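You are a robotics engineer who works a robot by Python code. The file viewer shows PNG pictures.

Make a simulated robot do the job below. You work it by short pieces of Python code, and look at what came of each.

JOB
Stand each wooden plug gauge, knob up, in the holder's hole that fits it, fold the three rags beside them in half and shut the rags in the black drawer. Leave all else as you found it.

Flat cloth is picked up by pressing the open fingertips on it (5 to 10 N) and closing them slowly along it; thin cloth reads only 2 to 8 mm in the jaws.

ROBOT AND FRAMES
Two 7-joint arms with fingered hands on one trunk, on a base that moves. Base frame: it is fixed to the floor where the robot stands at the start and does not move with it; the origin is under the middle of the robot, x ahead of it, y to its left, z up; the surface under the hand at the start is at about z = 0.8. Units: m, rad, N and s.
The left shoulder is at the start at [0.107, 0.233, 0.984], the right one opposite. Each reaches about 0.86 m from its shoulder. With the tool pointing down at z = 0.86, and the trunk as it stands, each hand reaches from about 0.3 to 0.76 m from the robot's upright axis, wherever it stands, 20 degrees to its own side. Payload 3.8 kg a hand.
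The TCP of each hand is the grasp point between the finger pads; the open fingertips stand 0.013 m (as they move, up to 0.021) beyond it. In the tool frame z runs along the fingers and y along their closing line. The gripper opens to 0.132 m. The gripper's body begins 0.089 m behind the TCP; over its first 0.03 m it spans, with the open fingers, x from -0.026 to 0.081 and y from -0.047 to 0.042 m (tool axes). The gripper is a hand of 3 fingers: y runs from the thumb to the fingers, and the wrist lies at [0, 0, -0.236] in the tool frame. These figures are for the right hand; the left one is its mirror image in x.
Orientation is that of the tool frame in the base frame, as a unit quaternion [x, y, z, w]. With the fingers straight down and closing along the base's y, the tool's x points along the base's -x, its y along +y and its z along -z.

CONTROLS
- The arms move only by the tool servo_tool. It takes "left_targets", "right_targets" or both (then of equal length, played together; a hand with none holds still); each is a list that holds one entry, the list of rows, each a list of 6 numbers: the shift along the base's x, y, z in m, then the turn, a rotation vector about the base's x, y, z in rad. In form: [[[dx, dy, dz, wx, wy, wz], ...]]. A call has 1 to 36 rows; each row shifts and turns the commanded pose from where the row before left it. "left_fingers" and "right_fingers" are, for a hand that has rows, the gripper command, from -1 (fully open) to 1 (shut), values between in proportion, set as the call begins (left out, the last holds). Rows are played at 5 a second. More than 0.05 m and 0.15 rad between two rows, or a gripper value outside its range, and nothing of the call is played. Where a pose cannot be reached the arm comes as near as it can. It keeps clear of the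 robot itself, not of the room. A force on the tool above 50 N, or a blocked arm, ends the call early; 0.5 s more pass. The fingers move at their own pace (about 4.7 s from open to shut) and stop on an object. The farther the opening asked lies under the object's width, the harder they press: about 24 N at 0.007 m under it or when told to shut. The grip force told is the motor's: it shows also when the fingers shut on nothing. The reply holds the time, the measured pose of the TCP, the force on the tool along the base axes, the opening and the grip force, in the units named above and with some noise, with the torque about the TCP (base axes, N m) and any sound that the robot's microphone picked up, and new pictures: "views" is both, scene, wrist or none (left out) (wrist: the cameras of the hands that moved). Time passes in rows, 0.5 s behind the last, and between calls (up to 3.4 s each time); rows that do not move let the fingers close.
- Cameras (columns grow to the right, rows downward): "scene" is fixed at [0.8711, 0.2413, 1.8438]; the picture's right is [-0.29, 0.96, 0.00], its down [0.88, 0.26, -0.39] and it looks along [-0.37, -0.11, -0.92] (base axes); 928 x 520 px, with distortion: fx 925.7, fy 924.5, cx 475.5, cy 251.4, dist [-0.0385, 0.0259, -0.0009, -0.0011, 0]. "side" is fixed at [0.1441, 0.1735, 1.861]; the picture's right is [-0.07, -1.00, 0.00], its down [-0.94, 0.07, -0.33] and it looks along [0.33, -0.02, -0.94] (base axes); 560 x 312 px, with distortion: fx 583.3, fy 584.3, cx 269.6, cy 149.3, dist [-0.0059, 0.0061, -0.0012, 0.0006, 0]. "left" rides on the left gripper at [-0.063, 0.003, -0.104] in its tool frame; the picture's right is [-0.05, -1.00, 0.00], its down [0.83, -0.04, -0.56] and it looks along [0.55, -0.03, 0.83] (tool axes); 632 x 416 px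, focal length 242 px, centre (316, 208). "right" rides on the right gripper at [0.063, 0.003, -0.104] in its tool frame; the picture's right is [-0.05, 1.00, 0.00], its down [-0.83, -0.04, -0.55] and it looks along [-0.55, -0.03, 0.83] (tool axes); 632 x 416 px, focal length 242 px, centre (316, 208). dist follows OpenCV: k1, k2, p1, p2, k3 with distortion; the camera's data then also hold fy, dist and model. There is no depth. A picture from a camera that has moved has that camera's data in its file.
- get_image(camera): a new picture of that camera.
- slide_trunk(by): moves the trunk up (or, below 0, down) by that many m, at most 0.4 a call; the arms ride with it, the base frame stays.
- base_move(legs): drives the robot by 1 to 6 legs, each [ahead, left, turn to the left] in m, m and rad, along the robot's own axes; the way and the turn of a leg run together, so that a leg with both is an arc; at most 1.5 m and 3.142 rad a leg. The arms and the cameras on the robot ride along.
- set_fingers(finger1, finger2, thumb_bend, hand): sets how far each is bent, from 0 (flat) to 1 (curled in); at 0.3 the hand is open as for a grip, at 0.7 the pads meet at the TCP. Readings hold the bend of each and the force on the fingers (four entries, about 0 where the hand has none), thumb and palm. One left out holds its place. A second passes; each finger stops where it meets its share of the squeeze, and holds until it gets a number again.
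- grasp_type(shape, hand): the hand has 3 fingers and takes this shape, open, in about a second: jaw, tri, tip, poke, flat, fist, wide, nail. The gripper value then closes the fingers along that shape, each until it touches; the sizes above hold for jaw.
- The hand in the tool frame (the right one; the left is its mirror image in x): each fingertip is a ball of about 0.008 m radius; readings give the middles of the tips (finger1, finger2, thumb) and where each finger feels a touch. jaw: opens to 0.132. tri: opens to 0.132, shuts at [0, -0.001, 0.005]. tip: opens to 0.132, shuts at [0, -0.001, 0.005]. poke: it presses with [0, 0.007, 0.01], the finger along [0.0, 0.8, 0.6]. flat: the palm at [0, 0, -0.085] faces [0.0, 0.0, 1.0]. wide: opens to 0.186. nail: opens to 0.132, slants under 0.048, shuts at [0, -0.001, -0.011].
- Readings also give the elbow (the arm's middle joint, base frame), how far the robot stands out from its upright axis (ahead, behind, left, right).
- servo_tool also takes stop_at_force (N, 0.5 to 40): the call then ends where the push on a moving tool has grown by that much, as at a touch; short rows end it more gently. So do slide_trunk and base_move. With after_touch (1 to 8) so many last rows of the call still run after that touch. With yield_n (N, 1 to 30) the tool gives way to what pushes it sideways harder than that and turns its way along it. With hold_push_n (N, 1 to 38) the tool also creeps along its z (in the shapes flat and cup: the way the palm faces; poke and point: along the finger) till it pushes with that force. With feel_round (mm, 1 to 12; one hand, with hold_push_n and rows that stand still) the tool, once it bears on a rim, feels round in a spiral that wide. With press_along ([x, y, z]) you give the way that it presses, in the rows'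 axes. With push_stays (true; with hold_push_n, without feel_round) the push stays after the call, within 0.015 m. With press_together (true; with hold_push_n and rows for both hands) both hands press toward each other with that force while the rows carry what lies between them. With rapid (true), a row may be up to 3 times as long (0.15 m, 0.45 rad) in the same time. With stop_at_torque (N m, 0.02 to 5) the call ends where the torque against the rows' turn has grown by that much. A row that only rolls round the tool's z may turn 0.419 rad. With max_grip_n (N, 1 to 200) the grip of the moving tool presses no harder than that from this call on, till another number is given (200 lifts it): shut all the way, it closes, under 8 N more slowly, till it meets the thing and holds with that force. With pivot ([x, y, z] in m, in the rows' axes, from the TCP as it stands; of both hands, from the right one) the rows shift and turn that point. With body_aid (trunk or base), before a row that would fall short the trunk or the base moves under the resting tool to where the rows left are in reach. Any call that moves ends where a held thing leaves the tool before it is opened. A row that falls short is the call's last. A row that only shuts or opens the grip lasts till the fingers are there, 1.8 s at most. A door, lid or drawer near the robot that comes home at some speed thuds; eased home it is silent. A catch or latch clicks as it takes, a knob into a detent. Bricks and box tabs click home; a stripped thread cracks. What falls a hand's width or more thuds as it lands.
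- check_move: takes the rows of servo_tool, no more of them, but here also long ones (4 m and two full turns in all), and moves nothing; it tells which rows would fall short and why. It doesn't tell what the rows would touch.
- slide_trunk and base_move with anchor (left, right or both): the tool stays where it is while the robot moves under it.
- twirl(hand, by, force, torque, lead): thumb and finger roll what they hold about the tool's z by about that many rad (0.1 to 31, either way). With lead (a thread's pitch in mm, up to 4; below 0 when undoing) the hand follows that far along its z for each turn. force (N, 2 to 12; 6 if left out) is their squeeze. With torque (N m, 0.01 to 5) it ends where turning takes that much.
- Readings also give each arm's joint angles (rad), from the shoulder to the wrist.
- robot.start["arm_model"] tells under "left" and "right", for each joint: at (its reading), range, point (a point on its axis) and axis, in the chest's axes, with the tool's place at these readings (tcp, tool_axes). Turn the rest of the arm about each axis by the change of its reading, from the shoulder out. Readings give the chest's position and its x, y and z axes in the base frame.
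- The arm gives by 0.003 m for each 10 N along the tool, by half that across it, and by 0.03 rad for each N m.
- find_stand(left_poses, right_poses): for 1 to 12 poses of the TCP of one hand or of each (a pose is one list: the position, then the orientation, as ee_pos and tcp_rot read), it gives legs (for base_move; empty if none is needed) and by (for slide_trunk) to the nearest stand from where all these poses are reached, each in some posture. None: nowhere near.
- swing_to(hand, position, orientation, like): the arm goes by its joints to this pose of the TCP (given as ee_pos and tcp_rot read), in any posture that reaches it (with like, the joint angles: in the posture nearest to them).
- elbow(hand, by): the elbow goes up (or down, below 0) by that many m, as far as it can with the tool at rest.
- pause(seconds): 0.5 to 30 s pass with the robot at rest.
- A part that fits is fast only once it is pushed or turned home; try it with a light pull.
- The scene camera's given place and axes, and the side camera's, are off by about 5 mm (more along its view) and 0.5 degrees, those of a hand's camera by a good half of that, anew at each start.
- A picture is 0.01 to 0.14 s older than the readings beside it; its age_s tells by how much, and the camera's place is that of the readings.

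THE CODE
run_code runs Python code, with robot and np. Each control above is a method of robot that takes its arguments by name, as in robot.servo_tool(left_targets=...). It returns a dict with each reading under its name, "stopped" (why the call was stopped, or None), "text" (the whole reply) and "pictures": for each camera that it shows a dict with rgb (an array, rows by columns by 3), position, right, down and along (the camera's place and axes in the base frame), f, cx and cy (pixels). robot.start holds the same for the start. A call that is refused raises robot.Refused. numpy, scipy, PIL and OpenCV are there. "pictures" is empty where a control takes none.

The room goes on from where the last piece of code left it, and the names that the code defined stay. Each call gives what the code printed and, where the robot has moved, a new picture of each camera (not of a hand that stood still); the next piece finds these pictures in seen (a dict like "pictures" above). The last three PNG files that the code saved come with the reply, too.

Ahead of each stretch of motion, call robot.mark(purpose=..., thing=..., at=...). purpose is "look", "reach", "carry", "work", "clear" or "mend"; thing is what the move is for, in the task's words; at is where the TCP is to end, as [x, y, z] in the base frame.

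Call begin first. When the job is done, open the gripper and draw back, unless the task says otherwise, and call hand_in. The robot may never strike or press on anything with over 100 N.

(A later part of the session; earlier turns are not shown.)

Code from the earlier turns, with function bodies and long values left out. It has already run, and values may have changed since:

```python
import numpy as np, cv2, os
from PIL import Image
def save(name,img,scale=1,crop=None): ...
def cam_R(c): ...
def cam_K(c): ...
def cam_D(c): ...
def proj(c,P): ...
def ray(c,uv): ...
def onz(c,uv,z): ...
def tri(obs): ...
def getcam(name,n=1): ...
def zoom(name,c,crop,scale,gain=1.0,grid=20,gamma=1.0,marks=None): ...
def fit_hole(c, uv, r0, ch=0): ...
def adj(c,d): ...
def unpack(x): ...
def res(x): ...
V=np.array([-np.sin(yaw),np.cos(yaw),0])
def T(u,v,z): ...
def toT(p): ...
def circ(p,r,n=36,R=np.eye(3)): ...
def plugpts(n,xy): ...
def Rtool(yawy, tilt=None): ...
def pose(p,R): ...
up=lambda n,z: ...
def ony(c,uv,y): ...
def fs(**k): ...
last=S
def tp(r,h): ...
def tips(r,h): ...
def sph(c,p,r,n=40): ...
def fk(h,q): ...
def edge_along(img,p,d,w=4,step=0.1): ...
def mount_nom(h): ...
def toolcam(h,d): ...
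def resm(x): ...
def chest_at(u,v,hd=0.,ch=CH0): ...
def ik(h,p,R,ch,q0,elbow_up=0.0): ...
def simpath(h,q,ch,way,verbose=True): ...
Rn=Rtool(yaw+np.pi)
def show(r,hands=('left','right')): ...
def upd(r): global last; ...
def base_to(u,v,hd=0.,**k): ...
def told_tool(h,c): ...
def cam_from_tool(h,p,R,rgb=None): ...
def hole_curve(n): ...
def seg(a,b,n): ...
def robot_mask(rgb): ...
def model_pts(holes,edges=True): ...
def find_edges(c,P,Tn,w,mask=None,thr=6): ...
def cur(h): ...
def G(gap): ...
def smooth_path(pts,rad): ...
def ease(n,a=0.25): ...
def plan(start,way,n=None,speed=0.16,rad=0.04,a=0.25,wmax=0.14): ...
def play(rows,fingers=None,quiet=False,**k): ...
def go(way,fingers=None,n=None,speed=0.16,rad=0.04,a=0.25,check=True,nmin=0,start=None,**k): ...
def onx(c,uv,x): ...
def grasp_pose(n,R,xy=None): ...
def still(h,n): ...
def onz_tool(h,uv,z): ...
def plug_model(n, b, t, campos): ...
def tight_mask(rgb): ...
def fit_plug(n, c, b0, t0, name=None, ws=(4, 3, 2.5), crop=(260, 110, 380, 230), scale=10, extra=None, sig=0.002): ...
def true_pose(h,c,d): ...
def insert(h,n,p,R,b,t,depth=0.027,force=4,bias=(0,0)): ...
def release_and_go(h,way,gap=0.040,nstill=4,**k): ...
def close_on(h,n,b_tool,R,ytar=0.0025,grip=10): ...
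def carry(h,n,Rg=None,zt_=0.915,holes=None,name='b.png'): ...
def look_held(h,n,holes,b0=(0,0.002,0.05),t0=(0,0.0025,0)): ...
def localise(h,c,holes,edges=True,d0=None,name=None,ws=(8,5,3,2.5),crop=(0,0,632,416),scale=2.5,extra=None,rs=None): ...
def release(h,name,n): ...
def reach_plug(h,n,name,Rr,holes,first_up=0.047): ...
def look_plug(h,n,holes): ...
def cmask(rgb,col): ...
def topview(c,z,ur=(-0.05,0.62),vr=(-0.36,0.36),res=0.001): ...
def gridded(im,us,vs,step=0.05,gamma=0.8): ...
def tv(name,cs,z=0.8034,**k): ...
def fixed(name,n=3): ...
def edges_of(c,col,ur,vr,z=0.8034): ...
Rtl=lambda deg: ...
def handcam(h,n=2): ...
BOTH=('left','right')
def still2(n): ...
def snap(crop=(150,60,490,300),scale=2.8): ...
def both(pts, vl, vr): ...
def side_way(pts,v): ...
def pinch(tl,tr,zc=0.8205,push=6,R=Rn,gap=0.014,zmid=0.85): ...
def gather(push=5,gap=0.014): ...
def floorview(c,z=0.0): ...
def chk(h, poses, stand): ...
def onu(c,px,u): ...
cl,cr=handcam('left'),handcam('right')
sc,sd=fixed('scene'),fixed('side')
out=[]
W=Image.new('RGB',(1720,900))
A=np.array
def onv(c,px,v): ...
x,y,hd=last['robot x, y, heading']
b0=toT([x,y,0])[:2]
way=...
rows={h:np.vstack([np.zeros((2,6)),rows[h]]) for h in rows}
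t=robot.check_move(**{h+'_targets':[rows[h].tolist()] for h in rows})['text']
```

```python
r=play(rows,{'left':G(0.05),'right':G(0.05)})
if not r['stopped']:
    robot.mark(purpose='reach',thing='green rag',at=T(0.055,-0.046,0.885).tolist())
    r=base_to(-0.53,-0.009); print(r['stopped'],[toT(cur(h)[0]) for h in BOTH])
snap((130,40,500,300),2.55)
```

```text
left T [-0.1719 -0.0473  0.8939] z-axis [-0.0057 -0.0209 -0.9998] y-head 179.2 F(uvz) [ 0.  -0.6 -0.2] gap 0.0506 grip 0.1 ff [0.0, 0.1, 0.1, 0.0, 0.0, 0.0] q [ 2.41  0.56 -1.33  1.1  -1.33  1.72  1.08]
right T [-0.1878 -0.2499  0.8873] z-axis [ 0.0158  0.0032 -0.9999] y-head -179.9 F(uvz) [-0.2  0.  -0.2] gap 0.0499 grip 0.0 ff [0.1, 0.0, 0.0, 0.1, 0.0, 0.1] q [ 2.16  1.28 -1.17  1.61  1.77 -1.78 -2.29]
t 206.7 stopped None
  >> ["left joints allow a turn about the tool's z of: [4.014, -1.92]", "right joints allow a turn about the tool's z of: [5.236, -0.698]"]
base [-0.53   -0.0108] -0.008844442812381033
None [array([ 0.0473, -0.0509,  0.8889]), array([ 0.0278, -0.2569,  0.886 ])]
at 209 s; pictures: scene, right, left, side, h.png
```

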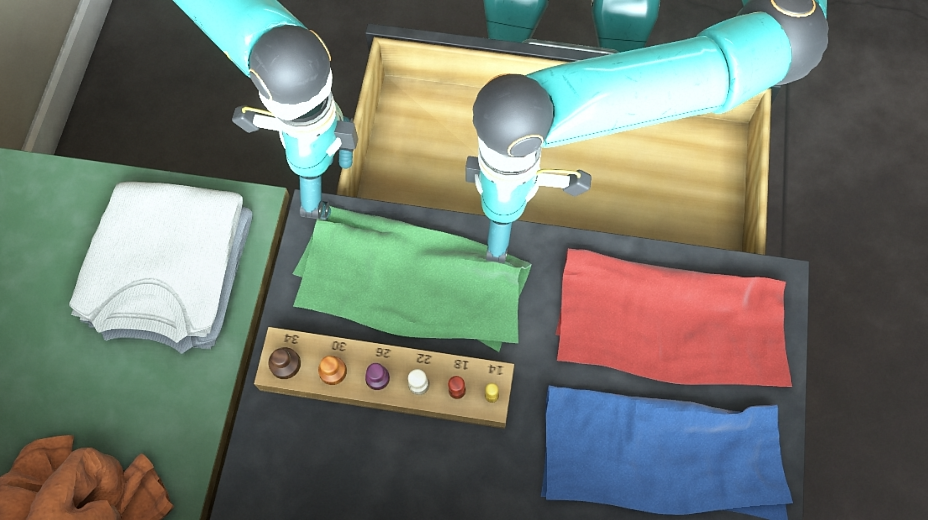

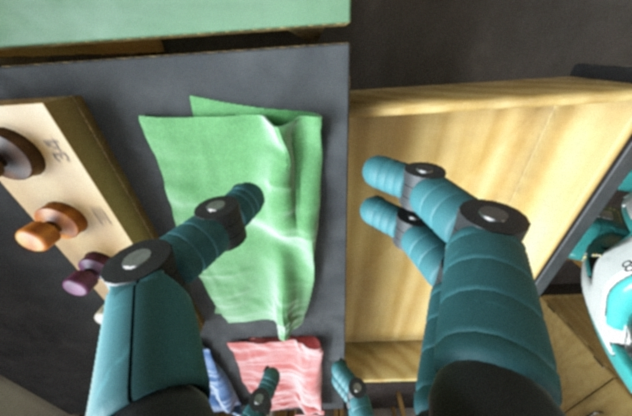

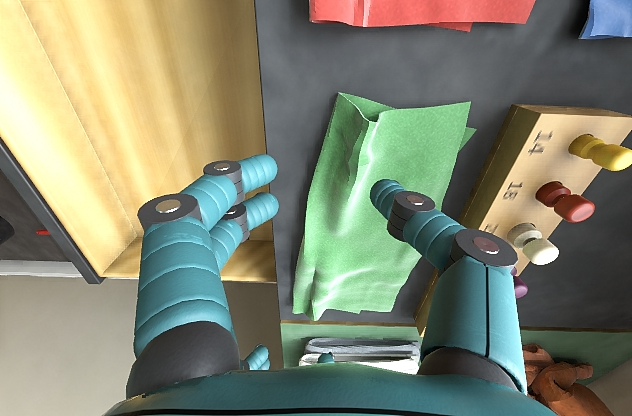

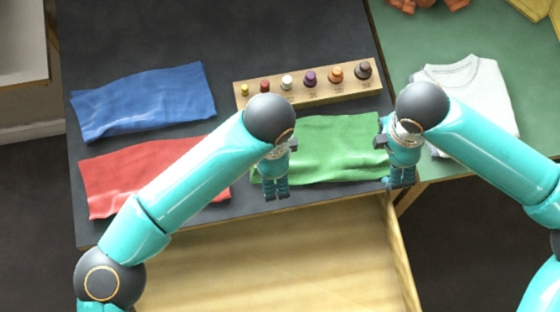

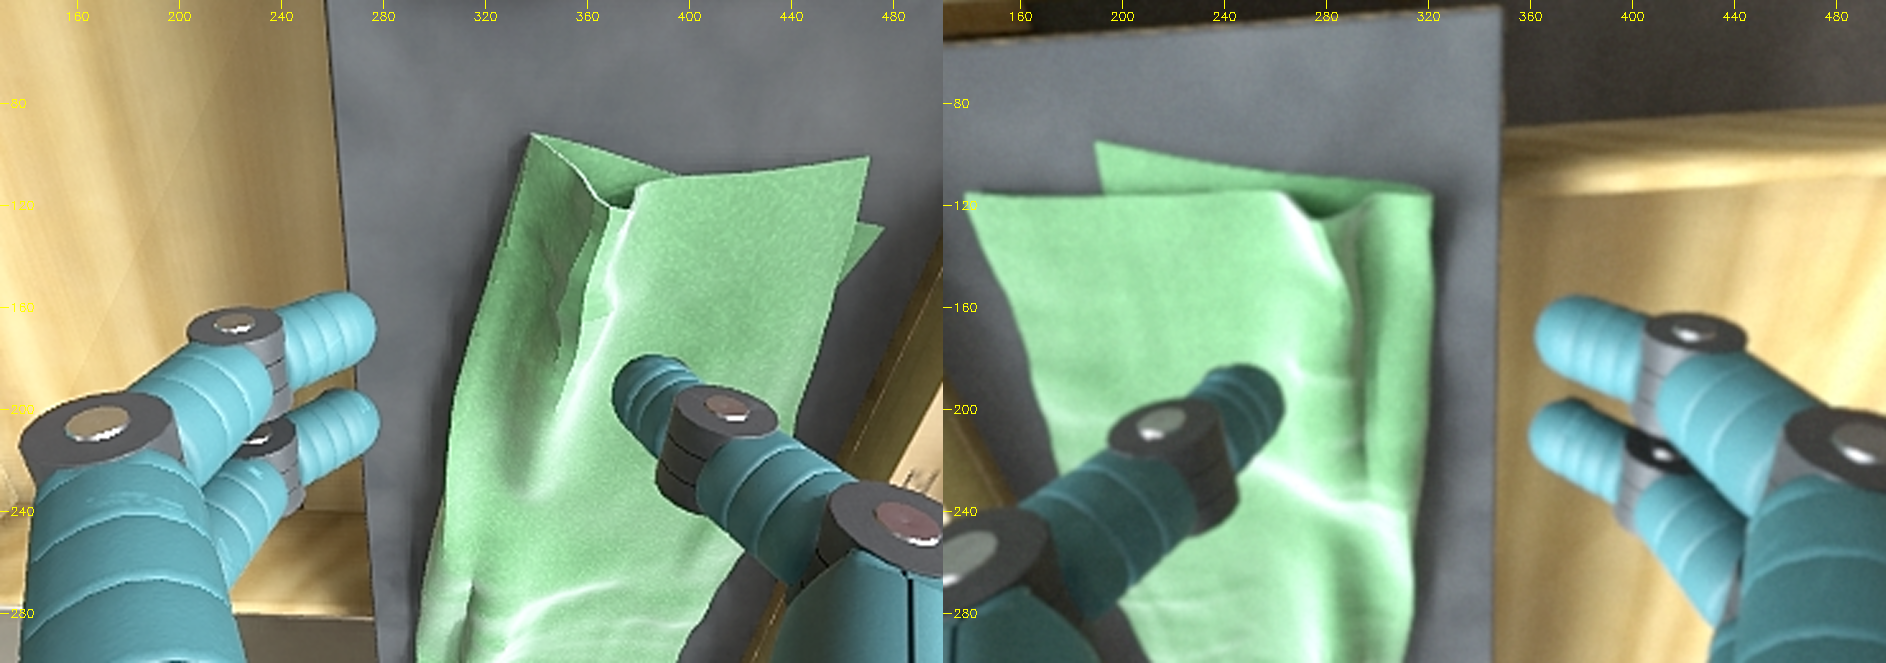

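```python
cl,cr=handcam('left'),handcam('right'); sc,sd=fixed('scene'),fixed('side')
print('L apex',tri([(cl,A((338,92.))),(sc,A((531.5,264.)))]))
print('L apex',toT(tri([(cl,A((338,92.))),(sc,A((531.5,264.)))])[0]))
print('L ridge by right cam',toT(tri([(cl,A((374,121.))),(cr,A((285,340.)))])[0]))
for v in(-0.015,-0.022):
    P=[toT(onz(cl,(475,128),0.803))]+[onv(cl,p,v) for p in((338,92),(355,103),(368,119),(376,121),(382,112),(400,108))]+[toT(onz(cl,(470,101),0.806))]
    P=np.array(P); print(v); print(np.c_[P,np.r_[0,np.cumsum(np.linalg.norm(np.diff(P,axis=0),axis=1))]].round(3))
for v in(-0.278,-0.284):
    P=[toT(onz(cr,(189,95),0.803))]+[onv(cr,p,v) for p in((300,110),(320,114),(321,117),(296,117),(283,125),(272,123),(262,115),(200,116))]+[toT(onz(cr,(138,115),0.805))]
    P=np.array(P); print(v); print(np.c_[P,np.r_[0,np.cumsum(np.linalg.norm(np.diff(P,axis=0),axis=1))]].round(3))
```

```text
L apex (array([0.4534, 0.1866, 0.8068]), [array([ 0.4, -1. ]), array([-0.5, -0.3])])
L apex [ 0.0579 -0.0134  0.8068]
L ridge by right cam [ 0.0789 -0.0258  0.8346]
-0.015
[[ 0.17  -0.036  0.803  0.   ]
 [ 0.058 -0.015  0.801  0.114]
 [ 0.066 -0.015  0.837  0.151]
 [ 0.068 -0.015  0.873  0.187]
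 [ 0.072 -0.015  0.877  0.192]
 [ 0.079 -0.015  0.858  0.212]
 [ 0.092 -0.015  0.846  0.23 ]
 [ 0.156 -0.016  0.806  0.305]]
-0.022
[[ 0.17  -0.036  0.803  0.   ]
 [ 0.062 -0.022  0.757  0.118]
 [ 0.072 -0.022  0.802  0.163]
 [ 0.074 -0.022  0.846  0.208]
 [ 0.078 -0.022  0.85   0.213]
 [ 0.087 -0.022  0.827  0.238]
 [ 0.103 -0.022  0.812  0.26 ]
 [ 0.156 -0.016  0.806  0.313]]
-0.278
[[ 0.114 -0.297  0.803  0.   ]
 [ 0.038 -0.278  0.781  0.081]
 [ 0.022 -0.278  0.799  0.105]
 [ 0.022 -0.278  0.809  0.114]
 [ 0.04  -0.278  0.804  0.133]
 [ 0.047 -0.278  0.824  0.155]
 [ 0.056 -0.278  0.817  0.166]
 [ 0.068 -0.278  0.791  0.195]
 [ 0.121 -0.278  0.782  0.249]
 [ 0.155 -0.286  0.805  0.291]]
-0.284
[[ 0.114 -0.297  0.803  0.   ]
 [ 0.036 -0.284  0.811  0.079]
 [ 0.022 -0.284  0.826  0.1  ]
 [ 0.022 -0.284  0.834  0.108]
 [ 0.038 -0.284  0.83   0.124]
 [ 0.044 -0.284  0.848  0.143]
 [ 0.051 -0.284  0.842  0.152]
 [ 0.061 -0.284  0.819  0.177]
 [ 0.107 -0.284  0.811  0.223]
 [ 0.155 -0.286  0.805  0.271]]
at 209 s; pictures: none, as the robot has not moved
```

```python
robot.mark(purpose='reach',thing='green rag',at=T(0.066,-0.047,0.816).tolist())
way={'left':[(T(0.066,-0.047,0.86),Rtl(-1)),(T(0.066,-0.047,0.8165),Rtl(-1))],'right':[(T(0.054,-0.254,0.86),Rn),(T(0.054,-0.254,0.818),Rn)]}
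r=go(way,fingers={'left':G(0.048),'right':G(0.037)},speed=0.08,rad=0.015,check=False,max_grip_n=11)
print([toT(cur(h)[0]) for h in BOTH])
snap()
```

```text
left T [ 0.066  -0.0458  0.8216] z-axis [-0.013  -0.0033 -0.9999] y-head 179.2 F(uvz) [ 0.5 -0.7  0.4] gap 0.0474 grip 0.0 ff [0.0, 0.0, 0.1, 0.0, 0.0, 0.0] q [ 2.3   0.53 -1.38  1.07 -1.4   1.63  1.04]
right T [ 0.0573 -0.2502  0.8193] z-axis [ 0.013   0.0034 -0.9999] y-head 179.9 F(uvz) [-0.1 -0.2 -0.3] gap 0.0362 grip 0.0 ff [0.0, 0.0, 0.0, 0.0, 0.0, 0.0] q [ 2.04  1.22 -1.19  1.55  1.67 -1.67 -2.33]
t 210.4 stopped None
  >> ["left joints allow a turn about the tool's z of: [4.014, -1.92]", "right joints allow a turn about the tool's z of: [5.236, -0.524]"]
[array([ 0.0658, -0.0466,  0.8167]), array([ 0.0545, -0.2543,  0.8182])]
at 210 s; pictures: scene, right, left, side, h.png
```

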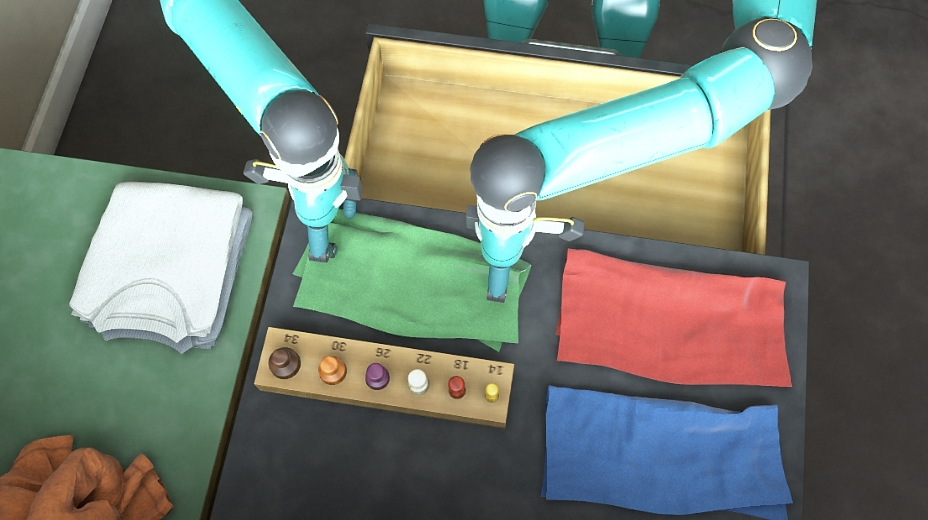

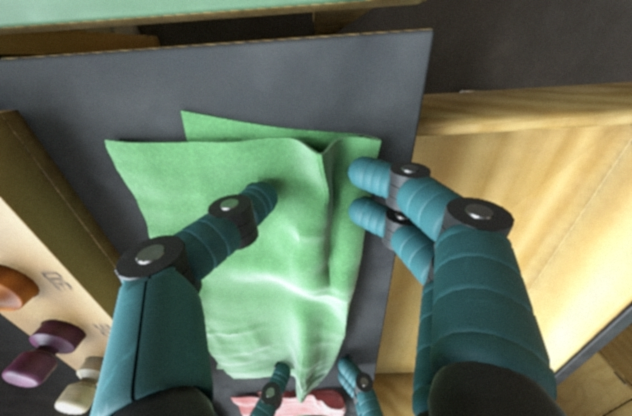

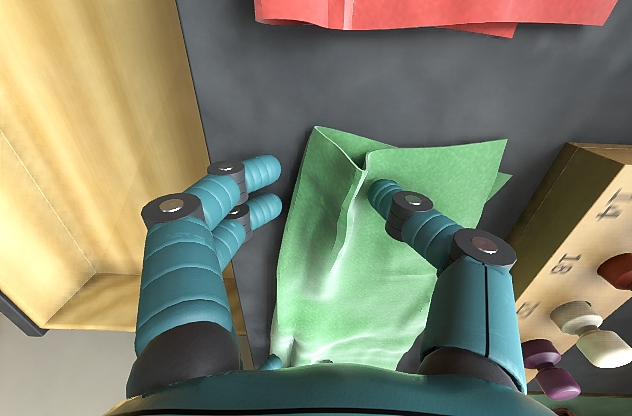

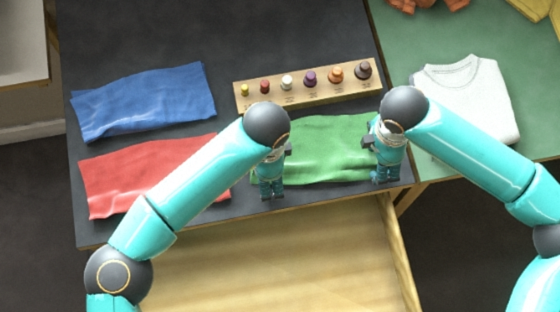

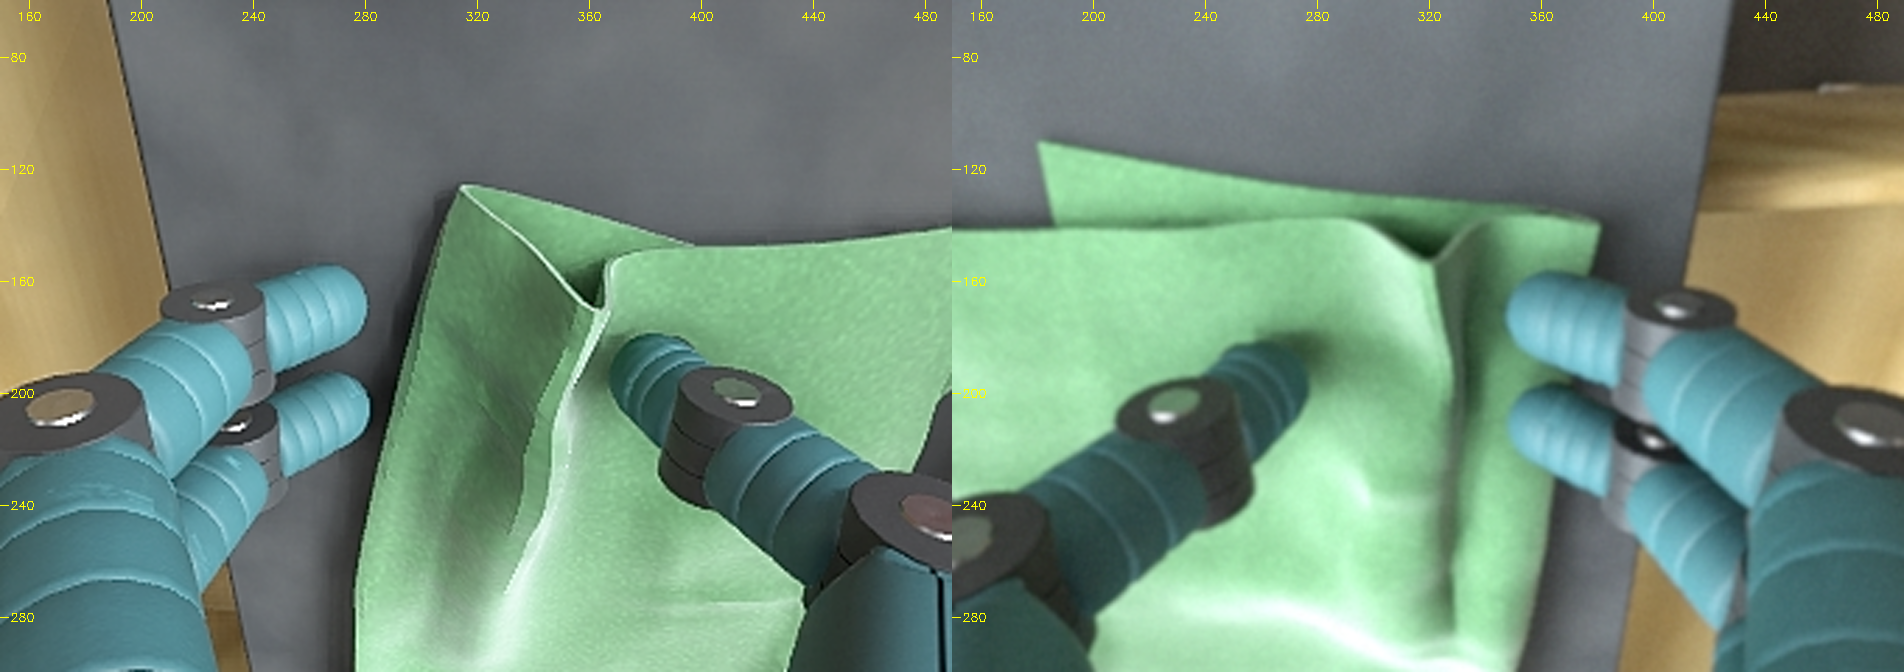

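```python
rows=still2(8); rows['left'][:3,2]=-0.0003; rows['right'][:3,2]=-0.0004
r=play(rows,{h:1.0 for h in BOTH},max_grip_n=11)
print(r['left_fingertips'],r['right_fingertips'])
snap()
```

```text
left T [ 0.066  -0.0458  0.8225] z-axis [-0.0102 -0.0035 -0.9999] y-head 179.2 F(uvz) [ 0.8 -0.1  3.6] gap 0.0 grip 11.3 ff [0.0, 0.0, 0.1, 0.0, 0.0, 0.0] q [ 2.3   0.53 -1.38  1.07 -1.4   1.63  1.04]
right T [ 0.0564 -0.2499  0.8186] z-axis [ 0.0145  0.0047 -0.9999] y-head 179.9 F(uvz) [0.  0.2 1.3] gap 0.0 grip 11.0 ff [0.0, 0.1, 0.1, 0.0, 0.0, 0.0] q [ 2.04  1.22 -1.19  1.56  1.67 -1.67 -2.33]
t 214.3 stopped None
  >> ["left joints allow a turn about the tool's z of: [4.014, -1.92]", "right joints allow a turn about the tool's z of: [5.236, -0.524]"]
[[-0.0119, 0.0048, 0.0067], [0.0116, 0.0067, 0.0064], [0.0001, -0.011, 0.0048]] [[0.0115, 0.0061, 0.0058], [-0.0121, 0.0055, 0.0065], [-0.0003, -0.0045, 0.0066]]
at 214 s; pictures: scene, right, left, side, h.png
```

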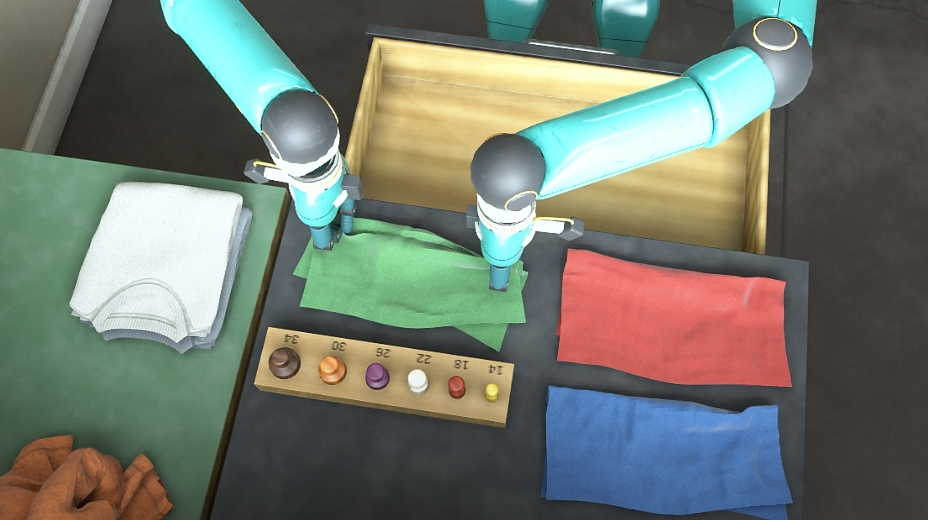

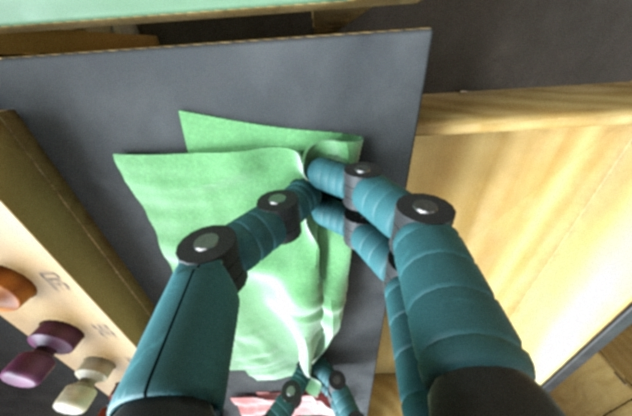

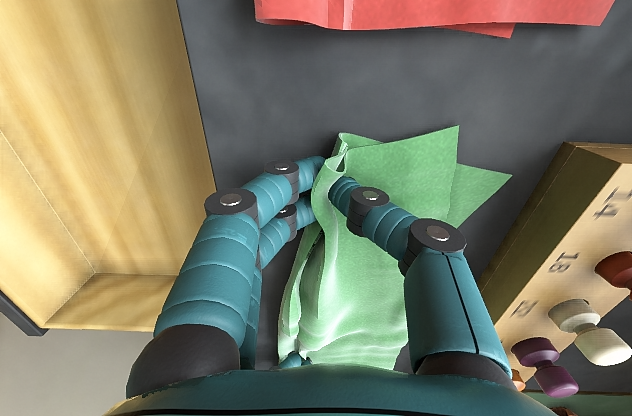

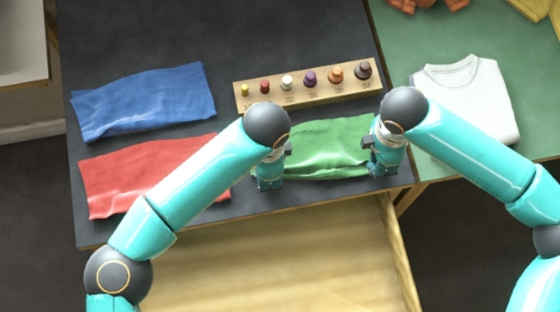

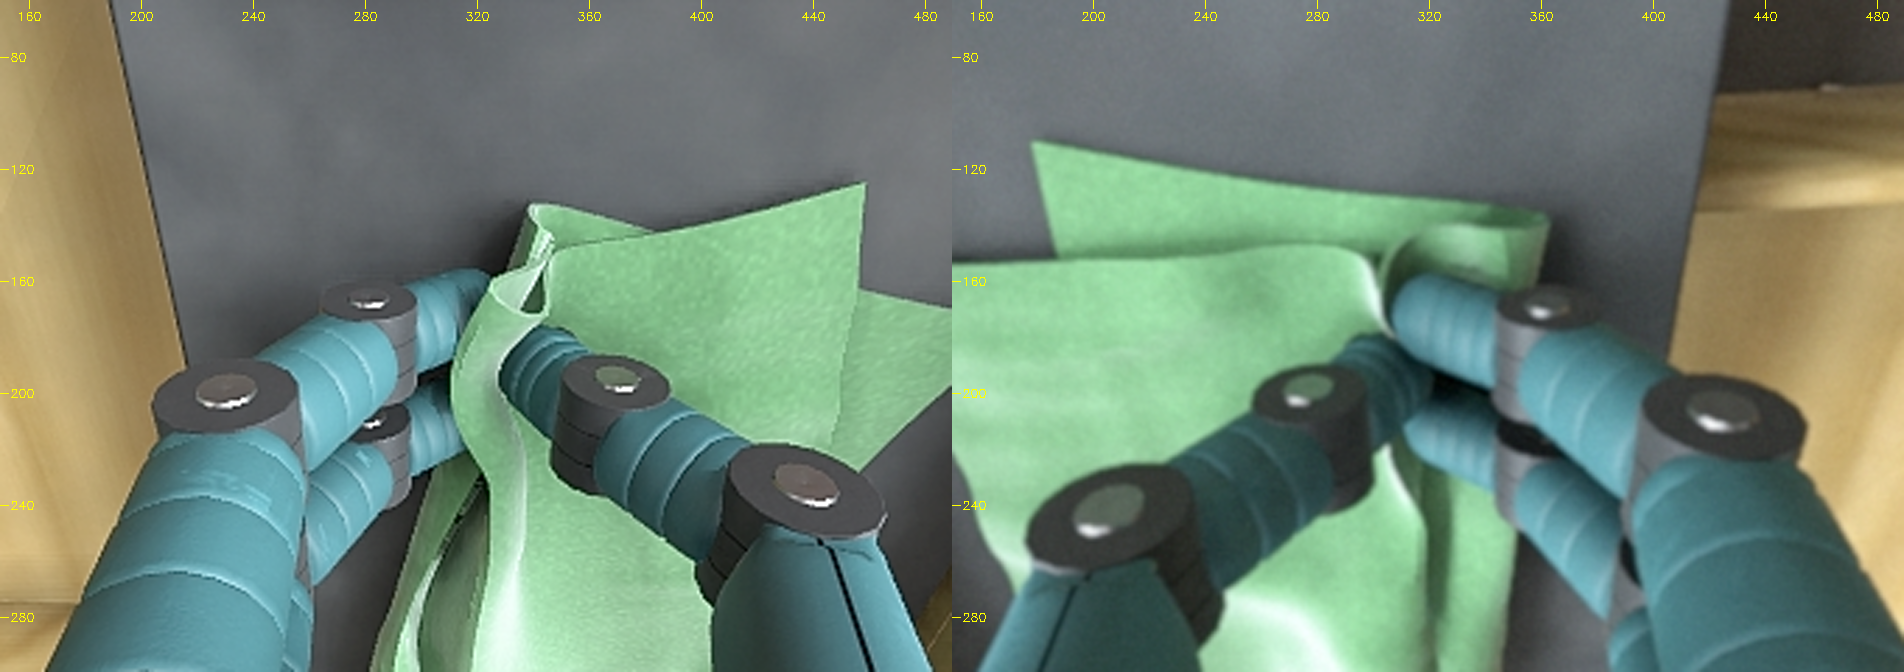

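```python
robot.mark(purpose='carry',thing='green rag',at=T(0.03,-0.04,0.965).tolist())
way={'left':[(T(0.064,-0.047,0.86),None),(T(0.05,-0.046,0.93),None),(T(0.025,-0.038,0.968),Rtl(3))],'right':[(T(0.054,-0.254,0.86),None),(T(0.046,-0.253,0.93),None),(T(0.025,-0.245,0.968),Rtl(3))]}
r=go(way,speed=0.09,rad=0.025,check=True)
print(r['left_fingertips'],r['right_fingertips'])
snap((100,20,530,330),2.2)
sc=fixed('scene'); zoom('z.png',sc,(250,130,580,320),4.5,gamma=0.85,grid=20)
```

```text
check: every row is in reach
left fingertips at the last pose, as now bent (base frame): [[0.418, 0.17, 0.964], [0.419, 0.146, 0.965], [0.435, 0.16, 0.967]]
right fingertips at the last pose, as now bent (base frame): [[0.449, -0.056, 0.962], [0.446, -0.032, 0.961], [0.458, -0.042, 0.963]]
left T [ 0.0248 -0.0373  0.9716] z-axis [ 0.0399  0.0028 -0.9992] y-head 179.1 F(uvz) [-0.  -0.3 -0.2] gap 0.0 grip 10.8 ff [0.0, 0.0, 0.0, 0.0, 0.0, 0.0] q [ 2.53  0.61 -1.29  1.14 -1.29  1.83  1.12]
right T [ 0.0283 -0.2412  0.9683] z-axis [ 0.0592 -0.0037 -0.9982] y-head -179.7 F(uvz) [ 0.3  0.4 -0.6] gap 0.0 grip 10.8 ff [0.0, 0.0, 0.0, 0.0, 0.0, 0.0] q [ 2.4   1.26 -1.27  1.52  1.85 -1.86 -2.3 ]
t 217.0 stopped None
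  >> ["left joints allow a turn about the tool's z of: [4.014, -1.92]", "right joints allow a turn about the tool's z of: [5.411, -0.698]"]
[[-0.0121, 0.0056, 0.0063], [0.0116, 0.0067, 0.0064], [-0.0007, -0.0103, 0.0045]] [[0.0115, 0.0061, 0.0058], [-0.0121, 0.0055, 0.0065], [-0.0003, -0.0045, 0.0066]]
at 218 s; pictures: scene, right, left, side, h.png, z.png
```

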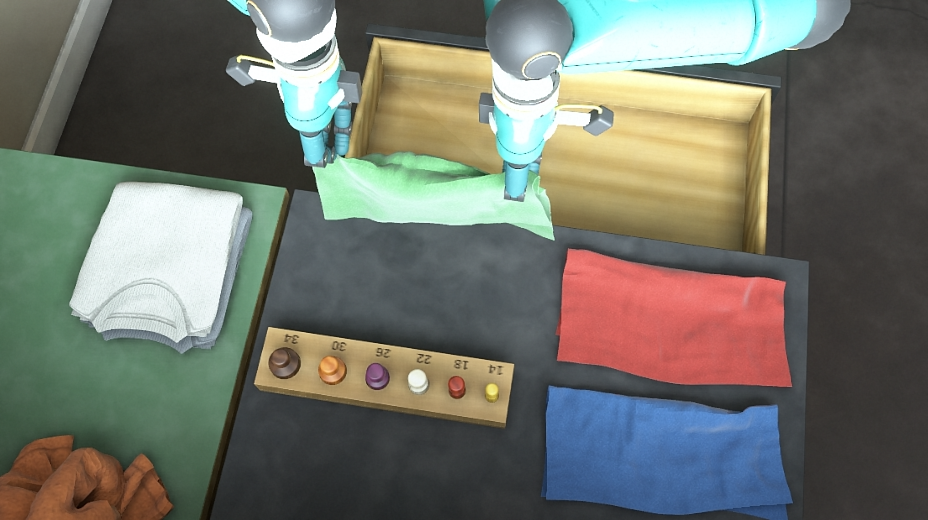

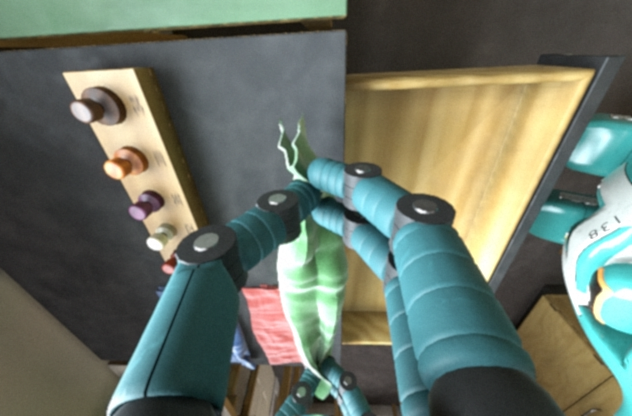

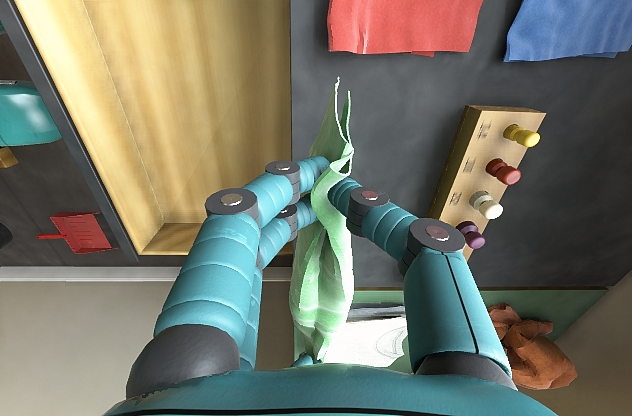

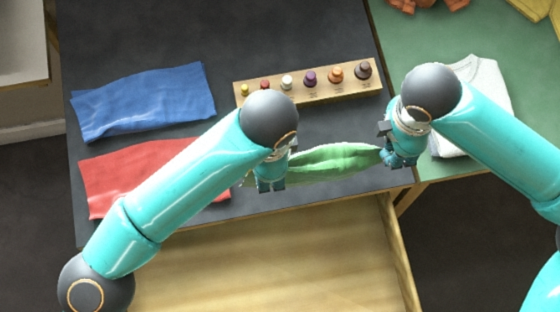

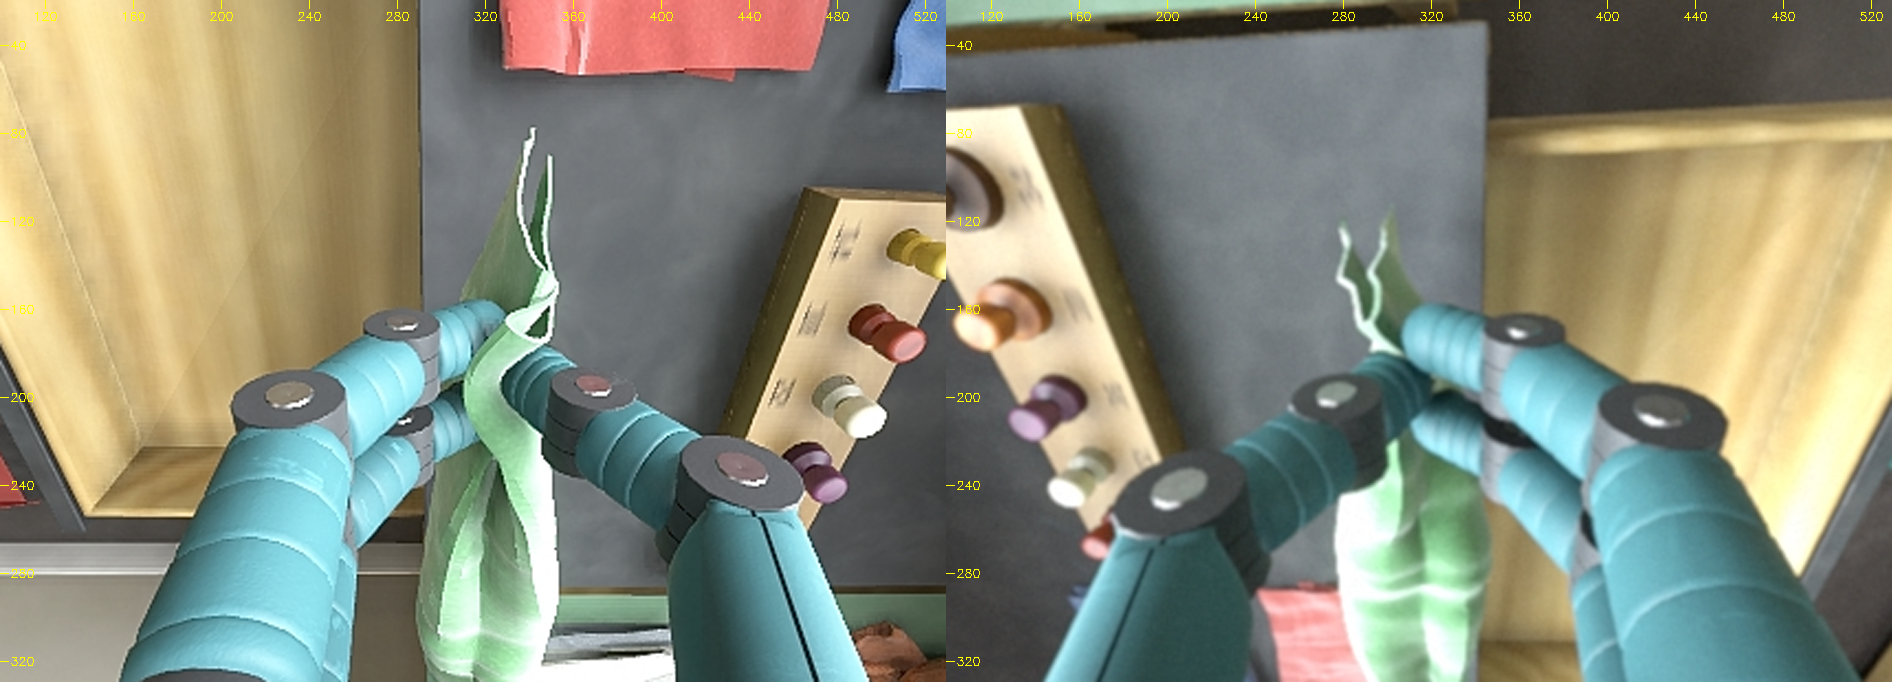

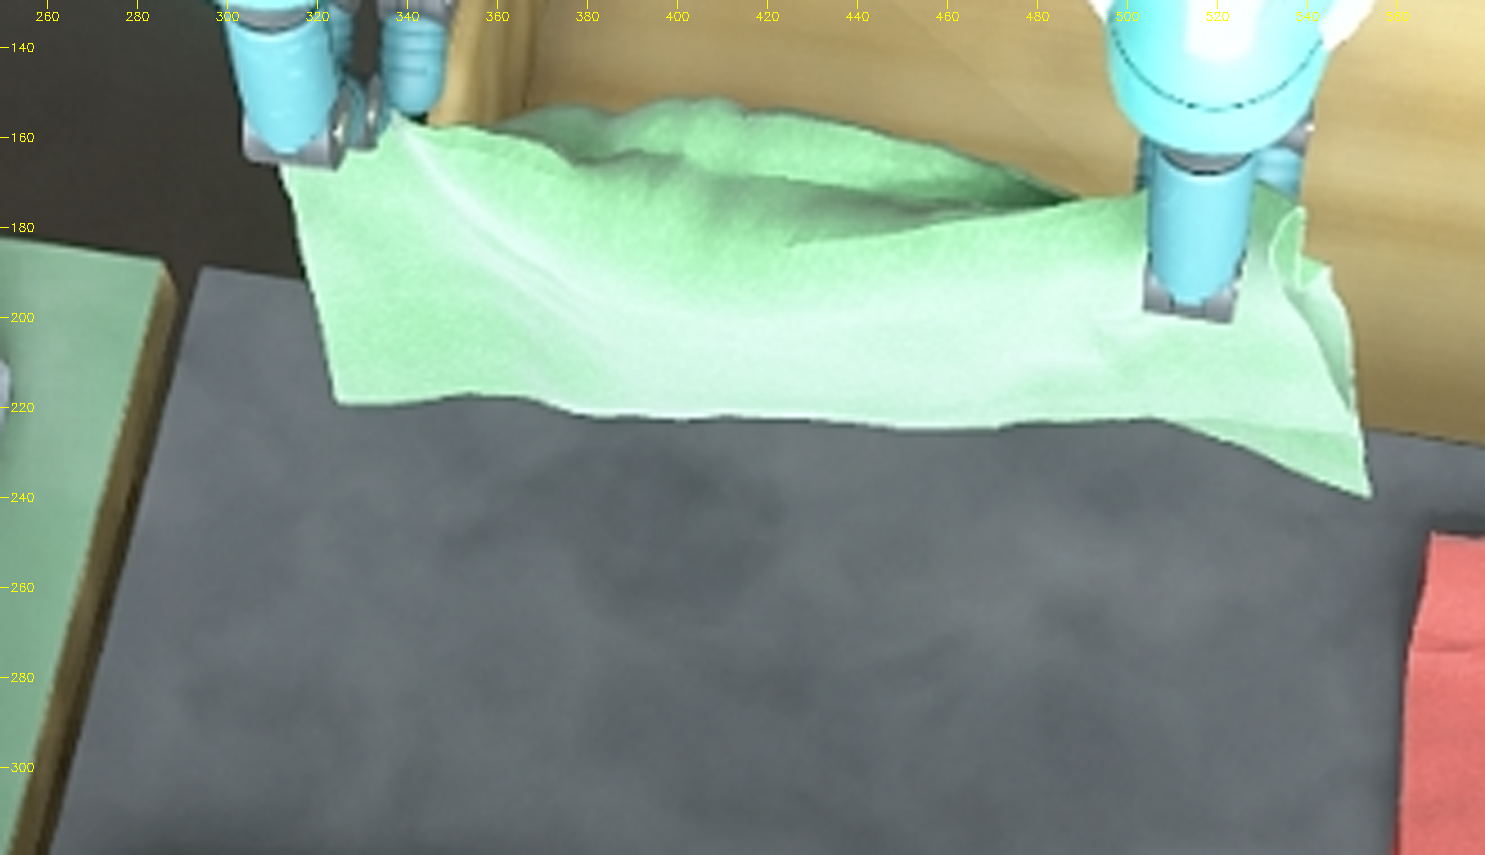

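```python
cl,cr=handcam('left'),handcam('right'); sd=fixed('side')
for nm,c,a,b in(('L far',cl,(550.5,225),(349.5,90)),('L near',cl,(554,239.5),(342,77)),('R far',cr,(324,219),(279,120))):
    p,e=tri([(sc,A(a)),(c,A(b))]); print(nm,toT(p),e)
for z in(0.85,0.84,0.83,0.82): q=onz(cr,(302,115),z); print('R near',toT(q),proj(sc,q),proj(sd,q))
print([toT(cur(h)[0]) for h in BOTH])
zoom('z.png',sd,(220,110,440,220),6,gamma=0.9,grid=10)
```

```text
L far [0.0449 0.0031 0.8966] [array([0.8, 0.3]), array([-0.5,  1.6])]
L near [0.0446 0.0087 0.8582] [array([-0.2, -0.1]), array([ 0.1, -0.4])]
R far [ 0.0605 -0.2593  0.8589] [array([ 0.3, -0.1]), array([-0.3, -0.4])]
R near [ 0.0413 -0.2605  0.85  ] [[328.0396 207.3361]] [[383.451  159.4411]]
R near [ 0.0424 -0.2583  0.84  ] [[330.8359 212.0261]] [[381.1503 160.8066]]
R near [ 0.0435 -0.2562  0.83  ] [[333.5891 216.6435]] [[378.8905 162.1478]]
R near [ 0.0446 -0.254   0.82  ] [[336.3004 221.19  ]] [[376.6705 163.4653]]
[array([ 0.0251, -0.038 ,  0.9663]), array([ 0.0255, -0.2453,  0.9672])]
at 218 s; pictures: z.png
```

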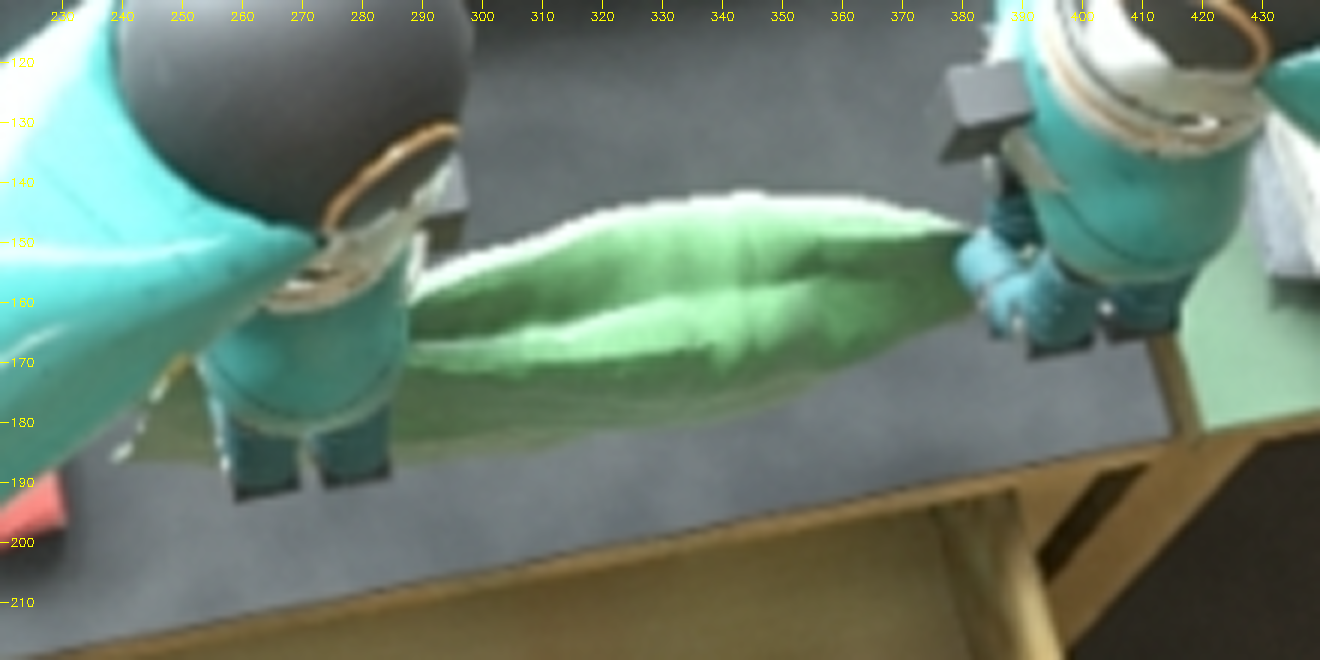

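```python
robot.mark(purpose='carry',thing='green rag',at=T(-0.152,-0.024,0.72).tolist())
w1={'right':[(T(-0.07,-0.231,0.957),None),(T(-0.092,-0.228,0.86),None),(T(-0.10,-0.228,0.829),None),(T(-0.114,-0.228,0.806),Rtl(4))],
    'left':[(T(-0.07,-0.025,0.945),None),(T(-0.089,-0.024,0.832),None),(T(-0.096,-0.024,0.80),None),(T(-0.104,-0.024,0.776),Rtl(4))]}
w2={'right':[(T(-0.158,-0.228,0.765),None),(T(-0.186,-0.228,0.718),Rtl(3))],'left':[(T(-0.132,-0.024,0.748),None),(T(-0.152,-0.024,0.72),Rtl(10))]}
rows=go({h:w1[h]+w2[h] for h in BOTH},speed=0.1,check='only')
t=robot.check_move(**{h+'_targets':[rows[h].tolist()] for h in rows})['text']
if 'every row is in reach' in t:
    r=go(w1,speed=0.10,rad=0.03,check=False)
    print([toT(cur(h)[0]) for h in BOTH])
    snap((100,20,530,330),2.2)
    sc=fixed('scene'); zoom('z.png',sc,(320,20,650,230),4.5,gamma=1,grid=20)
```

```text
check: right hand would fall short: row 19, 20, 21 (row 19: joint 4, 6 at its end (1 is at the shoulder); short by 0.005 m and 0.0 rad; another posture of the arm reaches the last pose; with body_aid the robot looks for a place from which the rows are in reach)
left fingertips at the last pose, as now bent (base frame): [[0.241, 0.161, 0.718], [0.243, 0.137, 0.718], [0.257, 0.151, 0.722]]
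right fingertip
rows 22
at 218 s; pictures: scene, side
```

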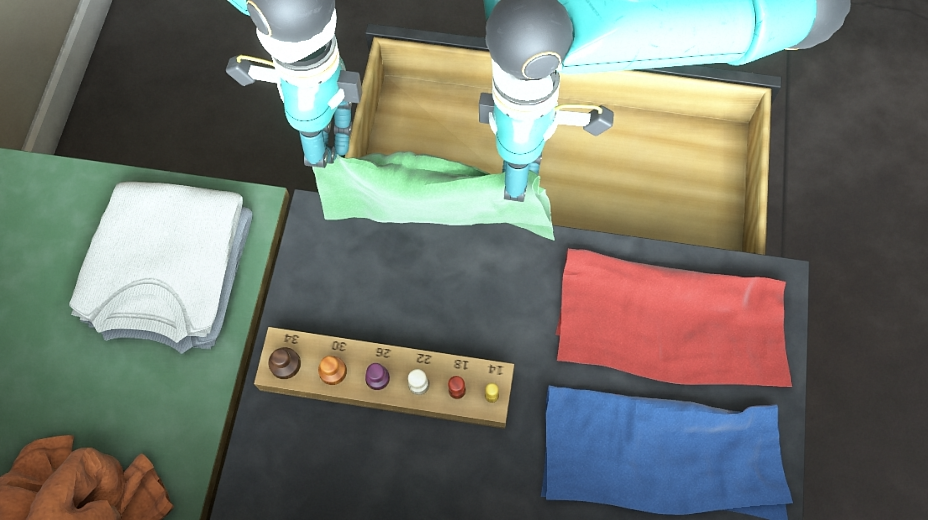

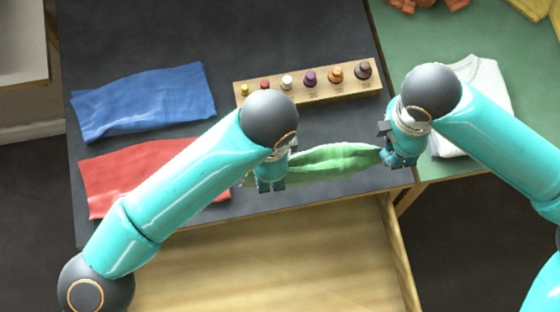

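```python
def ok(way,**k):
    st={h:cur(h) for h in way}; sp=k.get('speed',0.1); rad=k.get('rad',0.03)
    m=max(len(plan(st[h],way[h],None,sp,rad)) for h in way); rows={h:plan(st[h],way[h],m,sp,rad) for h in way}
    return robot.check_move(**{h+'_targets':[rows[h][:36].tolist()] for h in rows})['text'].split('fingertips at')[0][:260].replace('\n',' ')
for ue,t1,te in((-0.186,2,0),(-0.18,4,3),(-0.18,2,0),(-0.175,4,3),(-0.186,0,-3),(-0.17,4,3)):
    w={'right':[(T(-0.07,-0.231,0.957),None),(T(-0.092,-0.228,0.86),None),(T(-0.10,-0.228,0.829),None),(T(-0.114,-0.228,0.806),Rtl(t1)),(T(ue+0.028,-0.228,0.765),None),(T(ue,-0.228,0.718),Rtl(te))],'left':w1['left']+w2['left']}
    print(ue,t1,te,ok(w))
print(last['right_joint angles'],last['right_elbow'])
```

```text
-0.186 2 0 every row is in reach left 
-0.18 4 3 right hand would fall short: row 20, 21 (row 20: joint 4, 6 at its end (1 is at the shoulder); short by 0.006 m and 0.0 rad; another posture of the arm reaches the last pose; with body_aid the robot looks for a place from which the rows are in reach) left 
-0.18 2 0 every row is in reach left 
-0.175 4 3 every row is in reach left 
-0.186 0 -3 every row is in reach left 
-0.17 4 3 every row is in reach left 
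[2.402, 1.257, -1.272, 1.524, 1.848, -1.862, -2.297] [0.2639, -0.262, 1.1001]
at 218 s; pictures: scene, side
```

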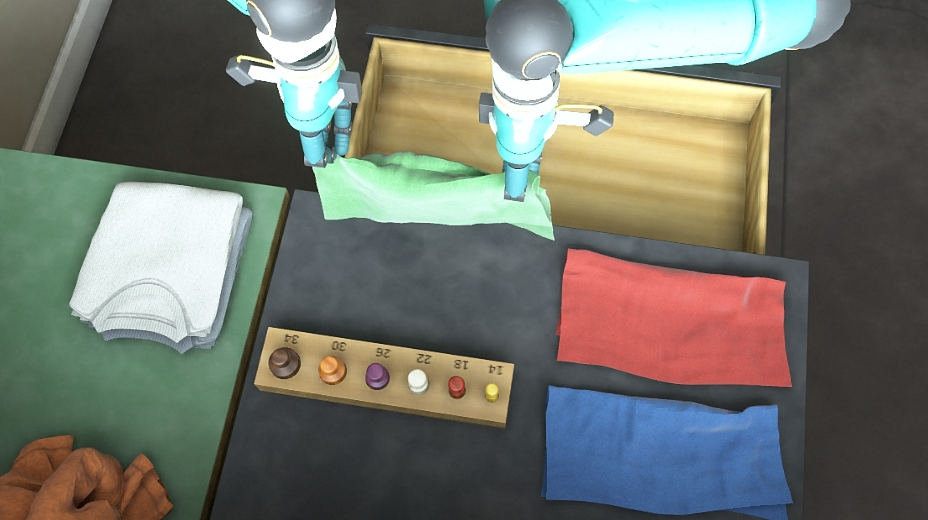

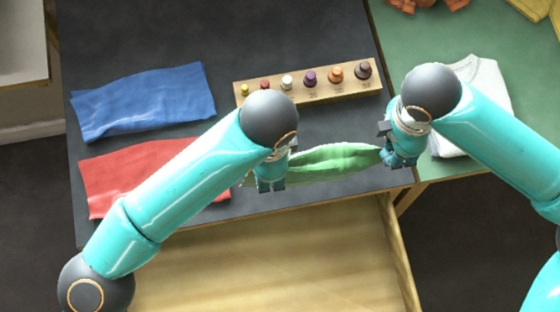

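```python
robot.mark(purpose='carry',thing='green rag',at=T(-0.148,-0.024,0.72).tolist())
w1={'right':[(T(-0.068,-0.231,0.957),None),(T(-0.088,-0.228,0.86),None),(T(-0.096,-0.228,0.829),None),(T(-0.110,-0.228,0.806),Rtl(2))],
    'left':[(T(-0.068,-0.025,0.945),None),(T(-0.085,-0.024,0.832),None),(T(-0.092,-0.024,0.80),None),(T(-0.10,-0.024,0.776),Rtl(4))]}
r=go(w1,speed=0.10,rad=0.03,check=False)
print([toT(cur(h)[0]) for h in BOTH])
snap((100,20,530,330),2.2)
sc=fixed('scene'); zoom('z.png',sc,(320,20,650,230),4.5,gamma=1,grid=20)
```

```text
right T [-0.1077 -0.2236  0.8072] z-axis [ 0.0483  0.0027 -0.9988] y-head -179.6 F(uvz) [-0.1 -0.1 -0.1] gap 0.0 grip 11.0 ff [0.0, 0.1, 0.0, 0.1, 0.1, 0.0] q [ 2.15  1.5  -1.34  2.29  1.76 -1.49 -1.88]
left T [-0.1004 -0.0234  0.7807] z-axis [ 0.0761 -0.0053 -0.9971] y-head 179.5 F(uvz) [ 0.4 -0.2 -0.1] gap 0.0 grip 11.6 ff [0.1, 0.1, 0.0, 0.0, 0.0, 0.0] q [ 2.26  0.76 -1.4   1.98 -1.5   1.49  1.7 ]
t 221.2 stopped None
  >> ["left joints allow a turn about the tool's z of: [4.712, -1.222]", "right joints allow a turn about the tool's z of: [4.887, -1.047]"]
[array([-0.1002, -0.0241,  0.776 ]), array([-0.1106, -0.2276,  0.8064])]
at 222 s; pictures: scene, right, left, side, h.png, z.png
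```

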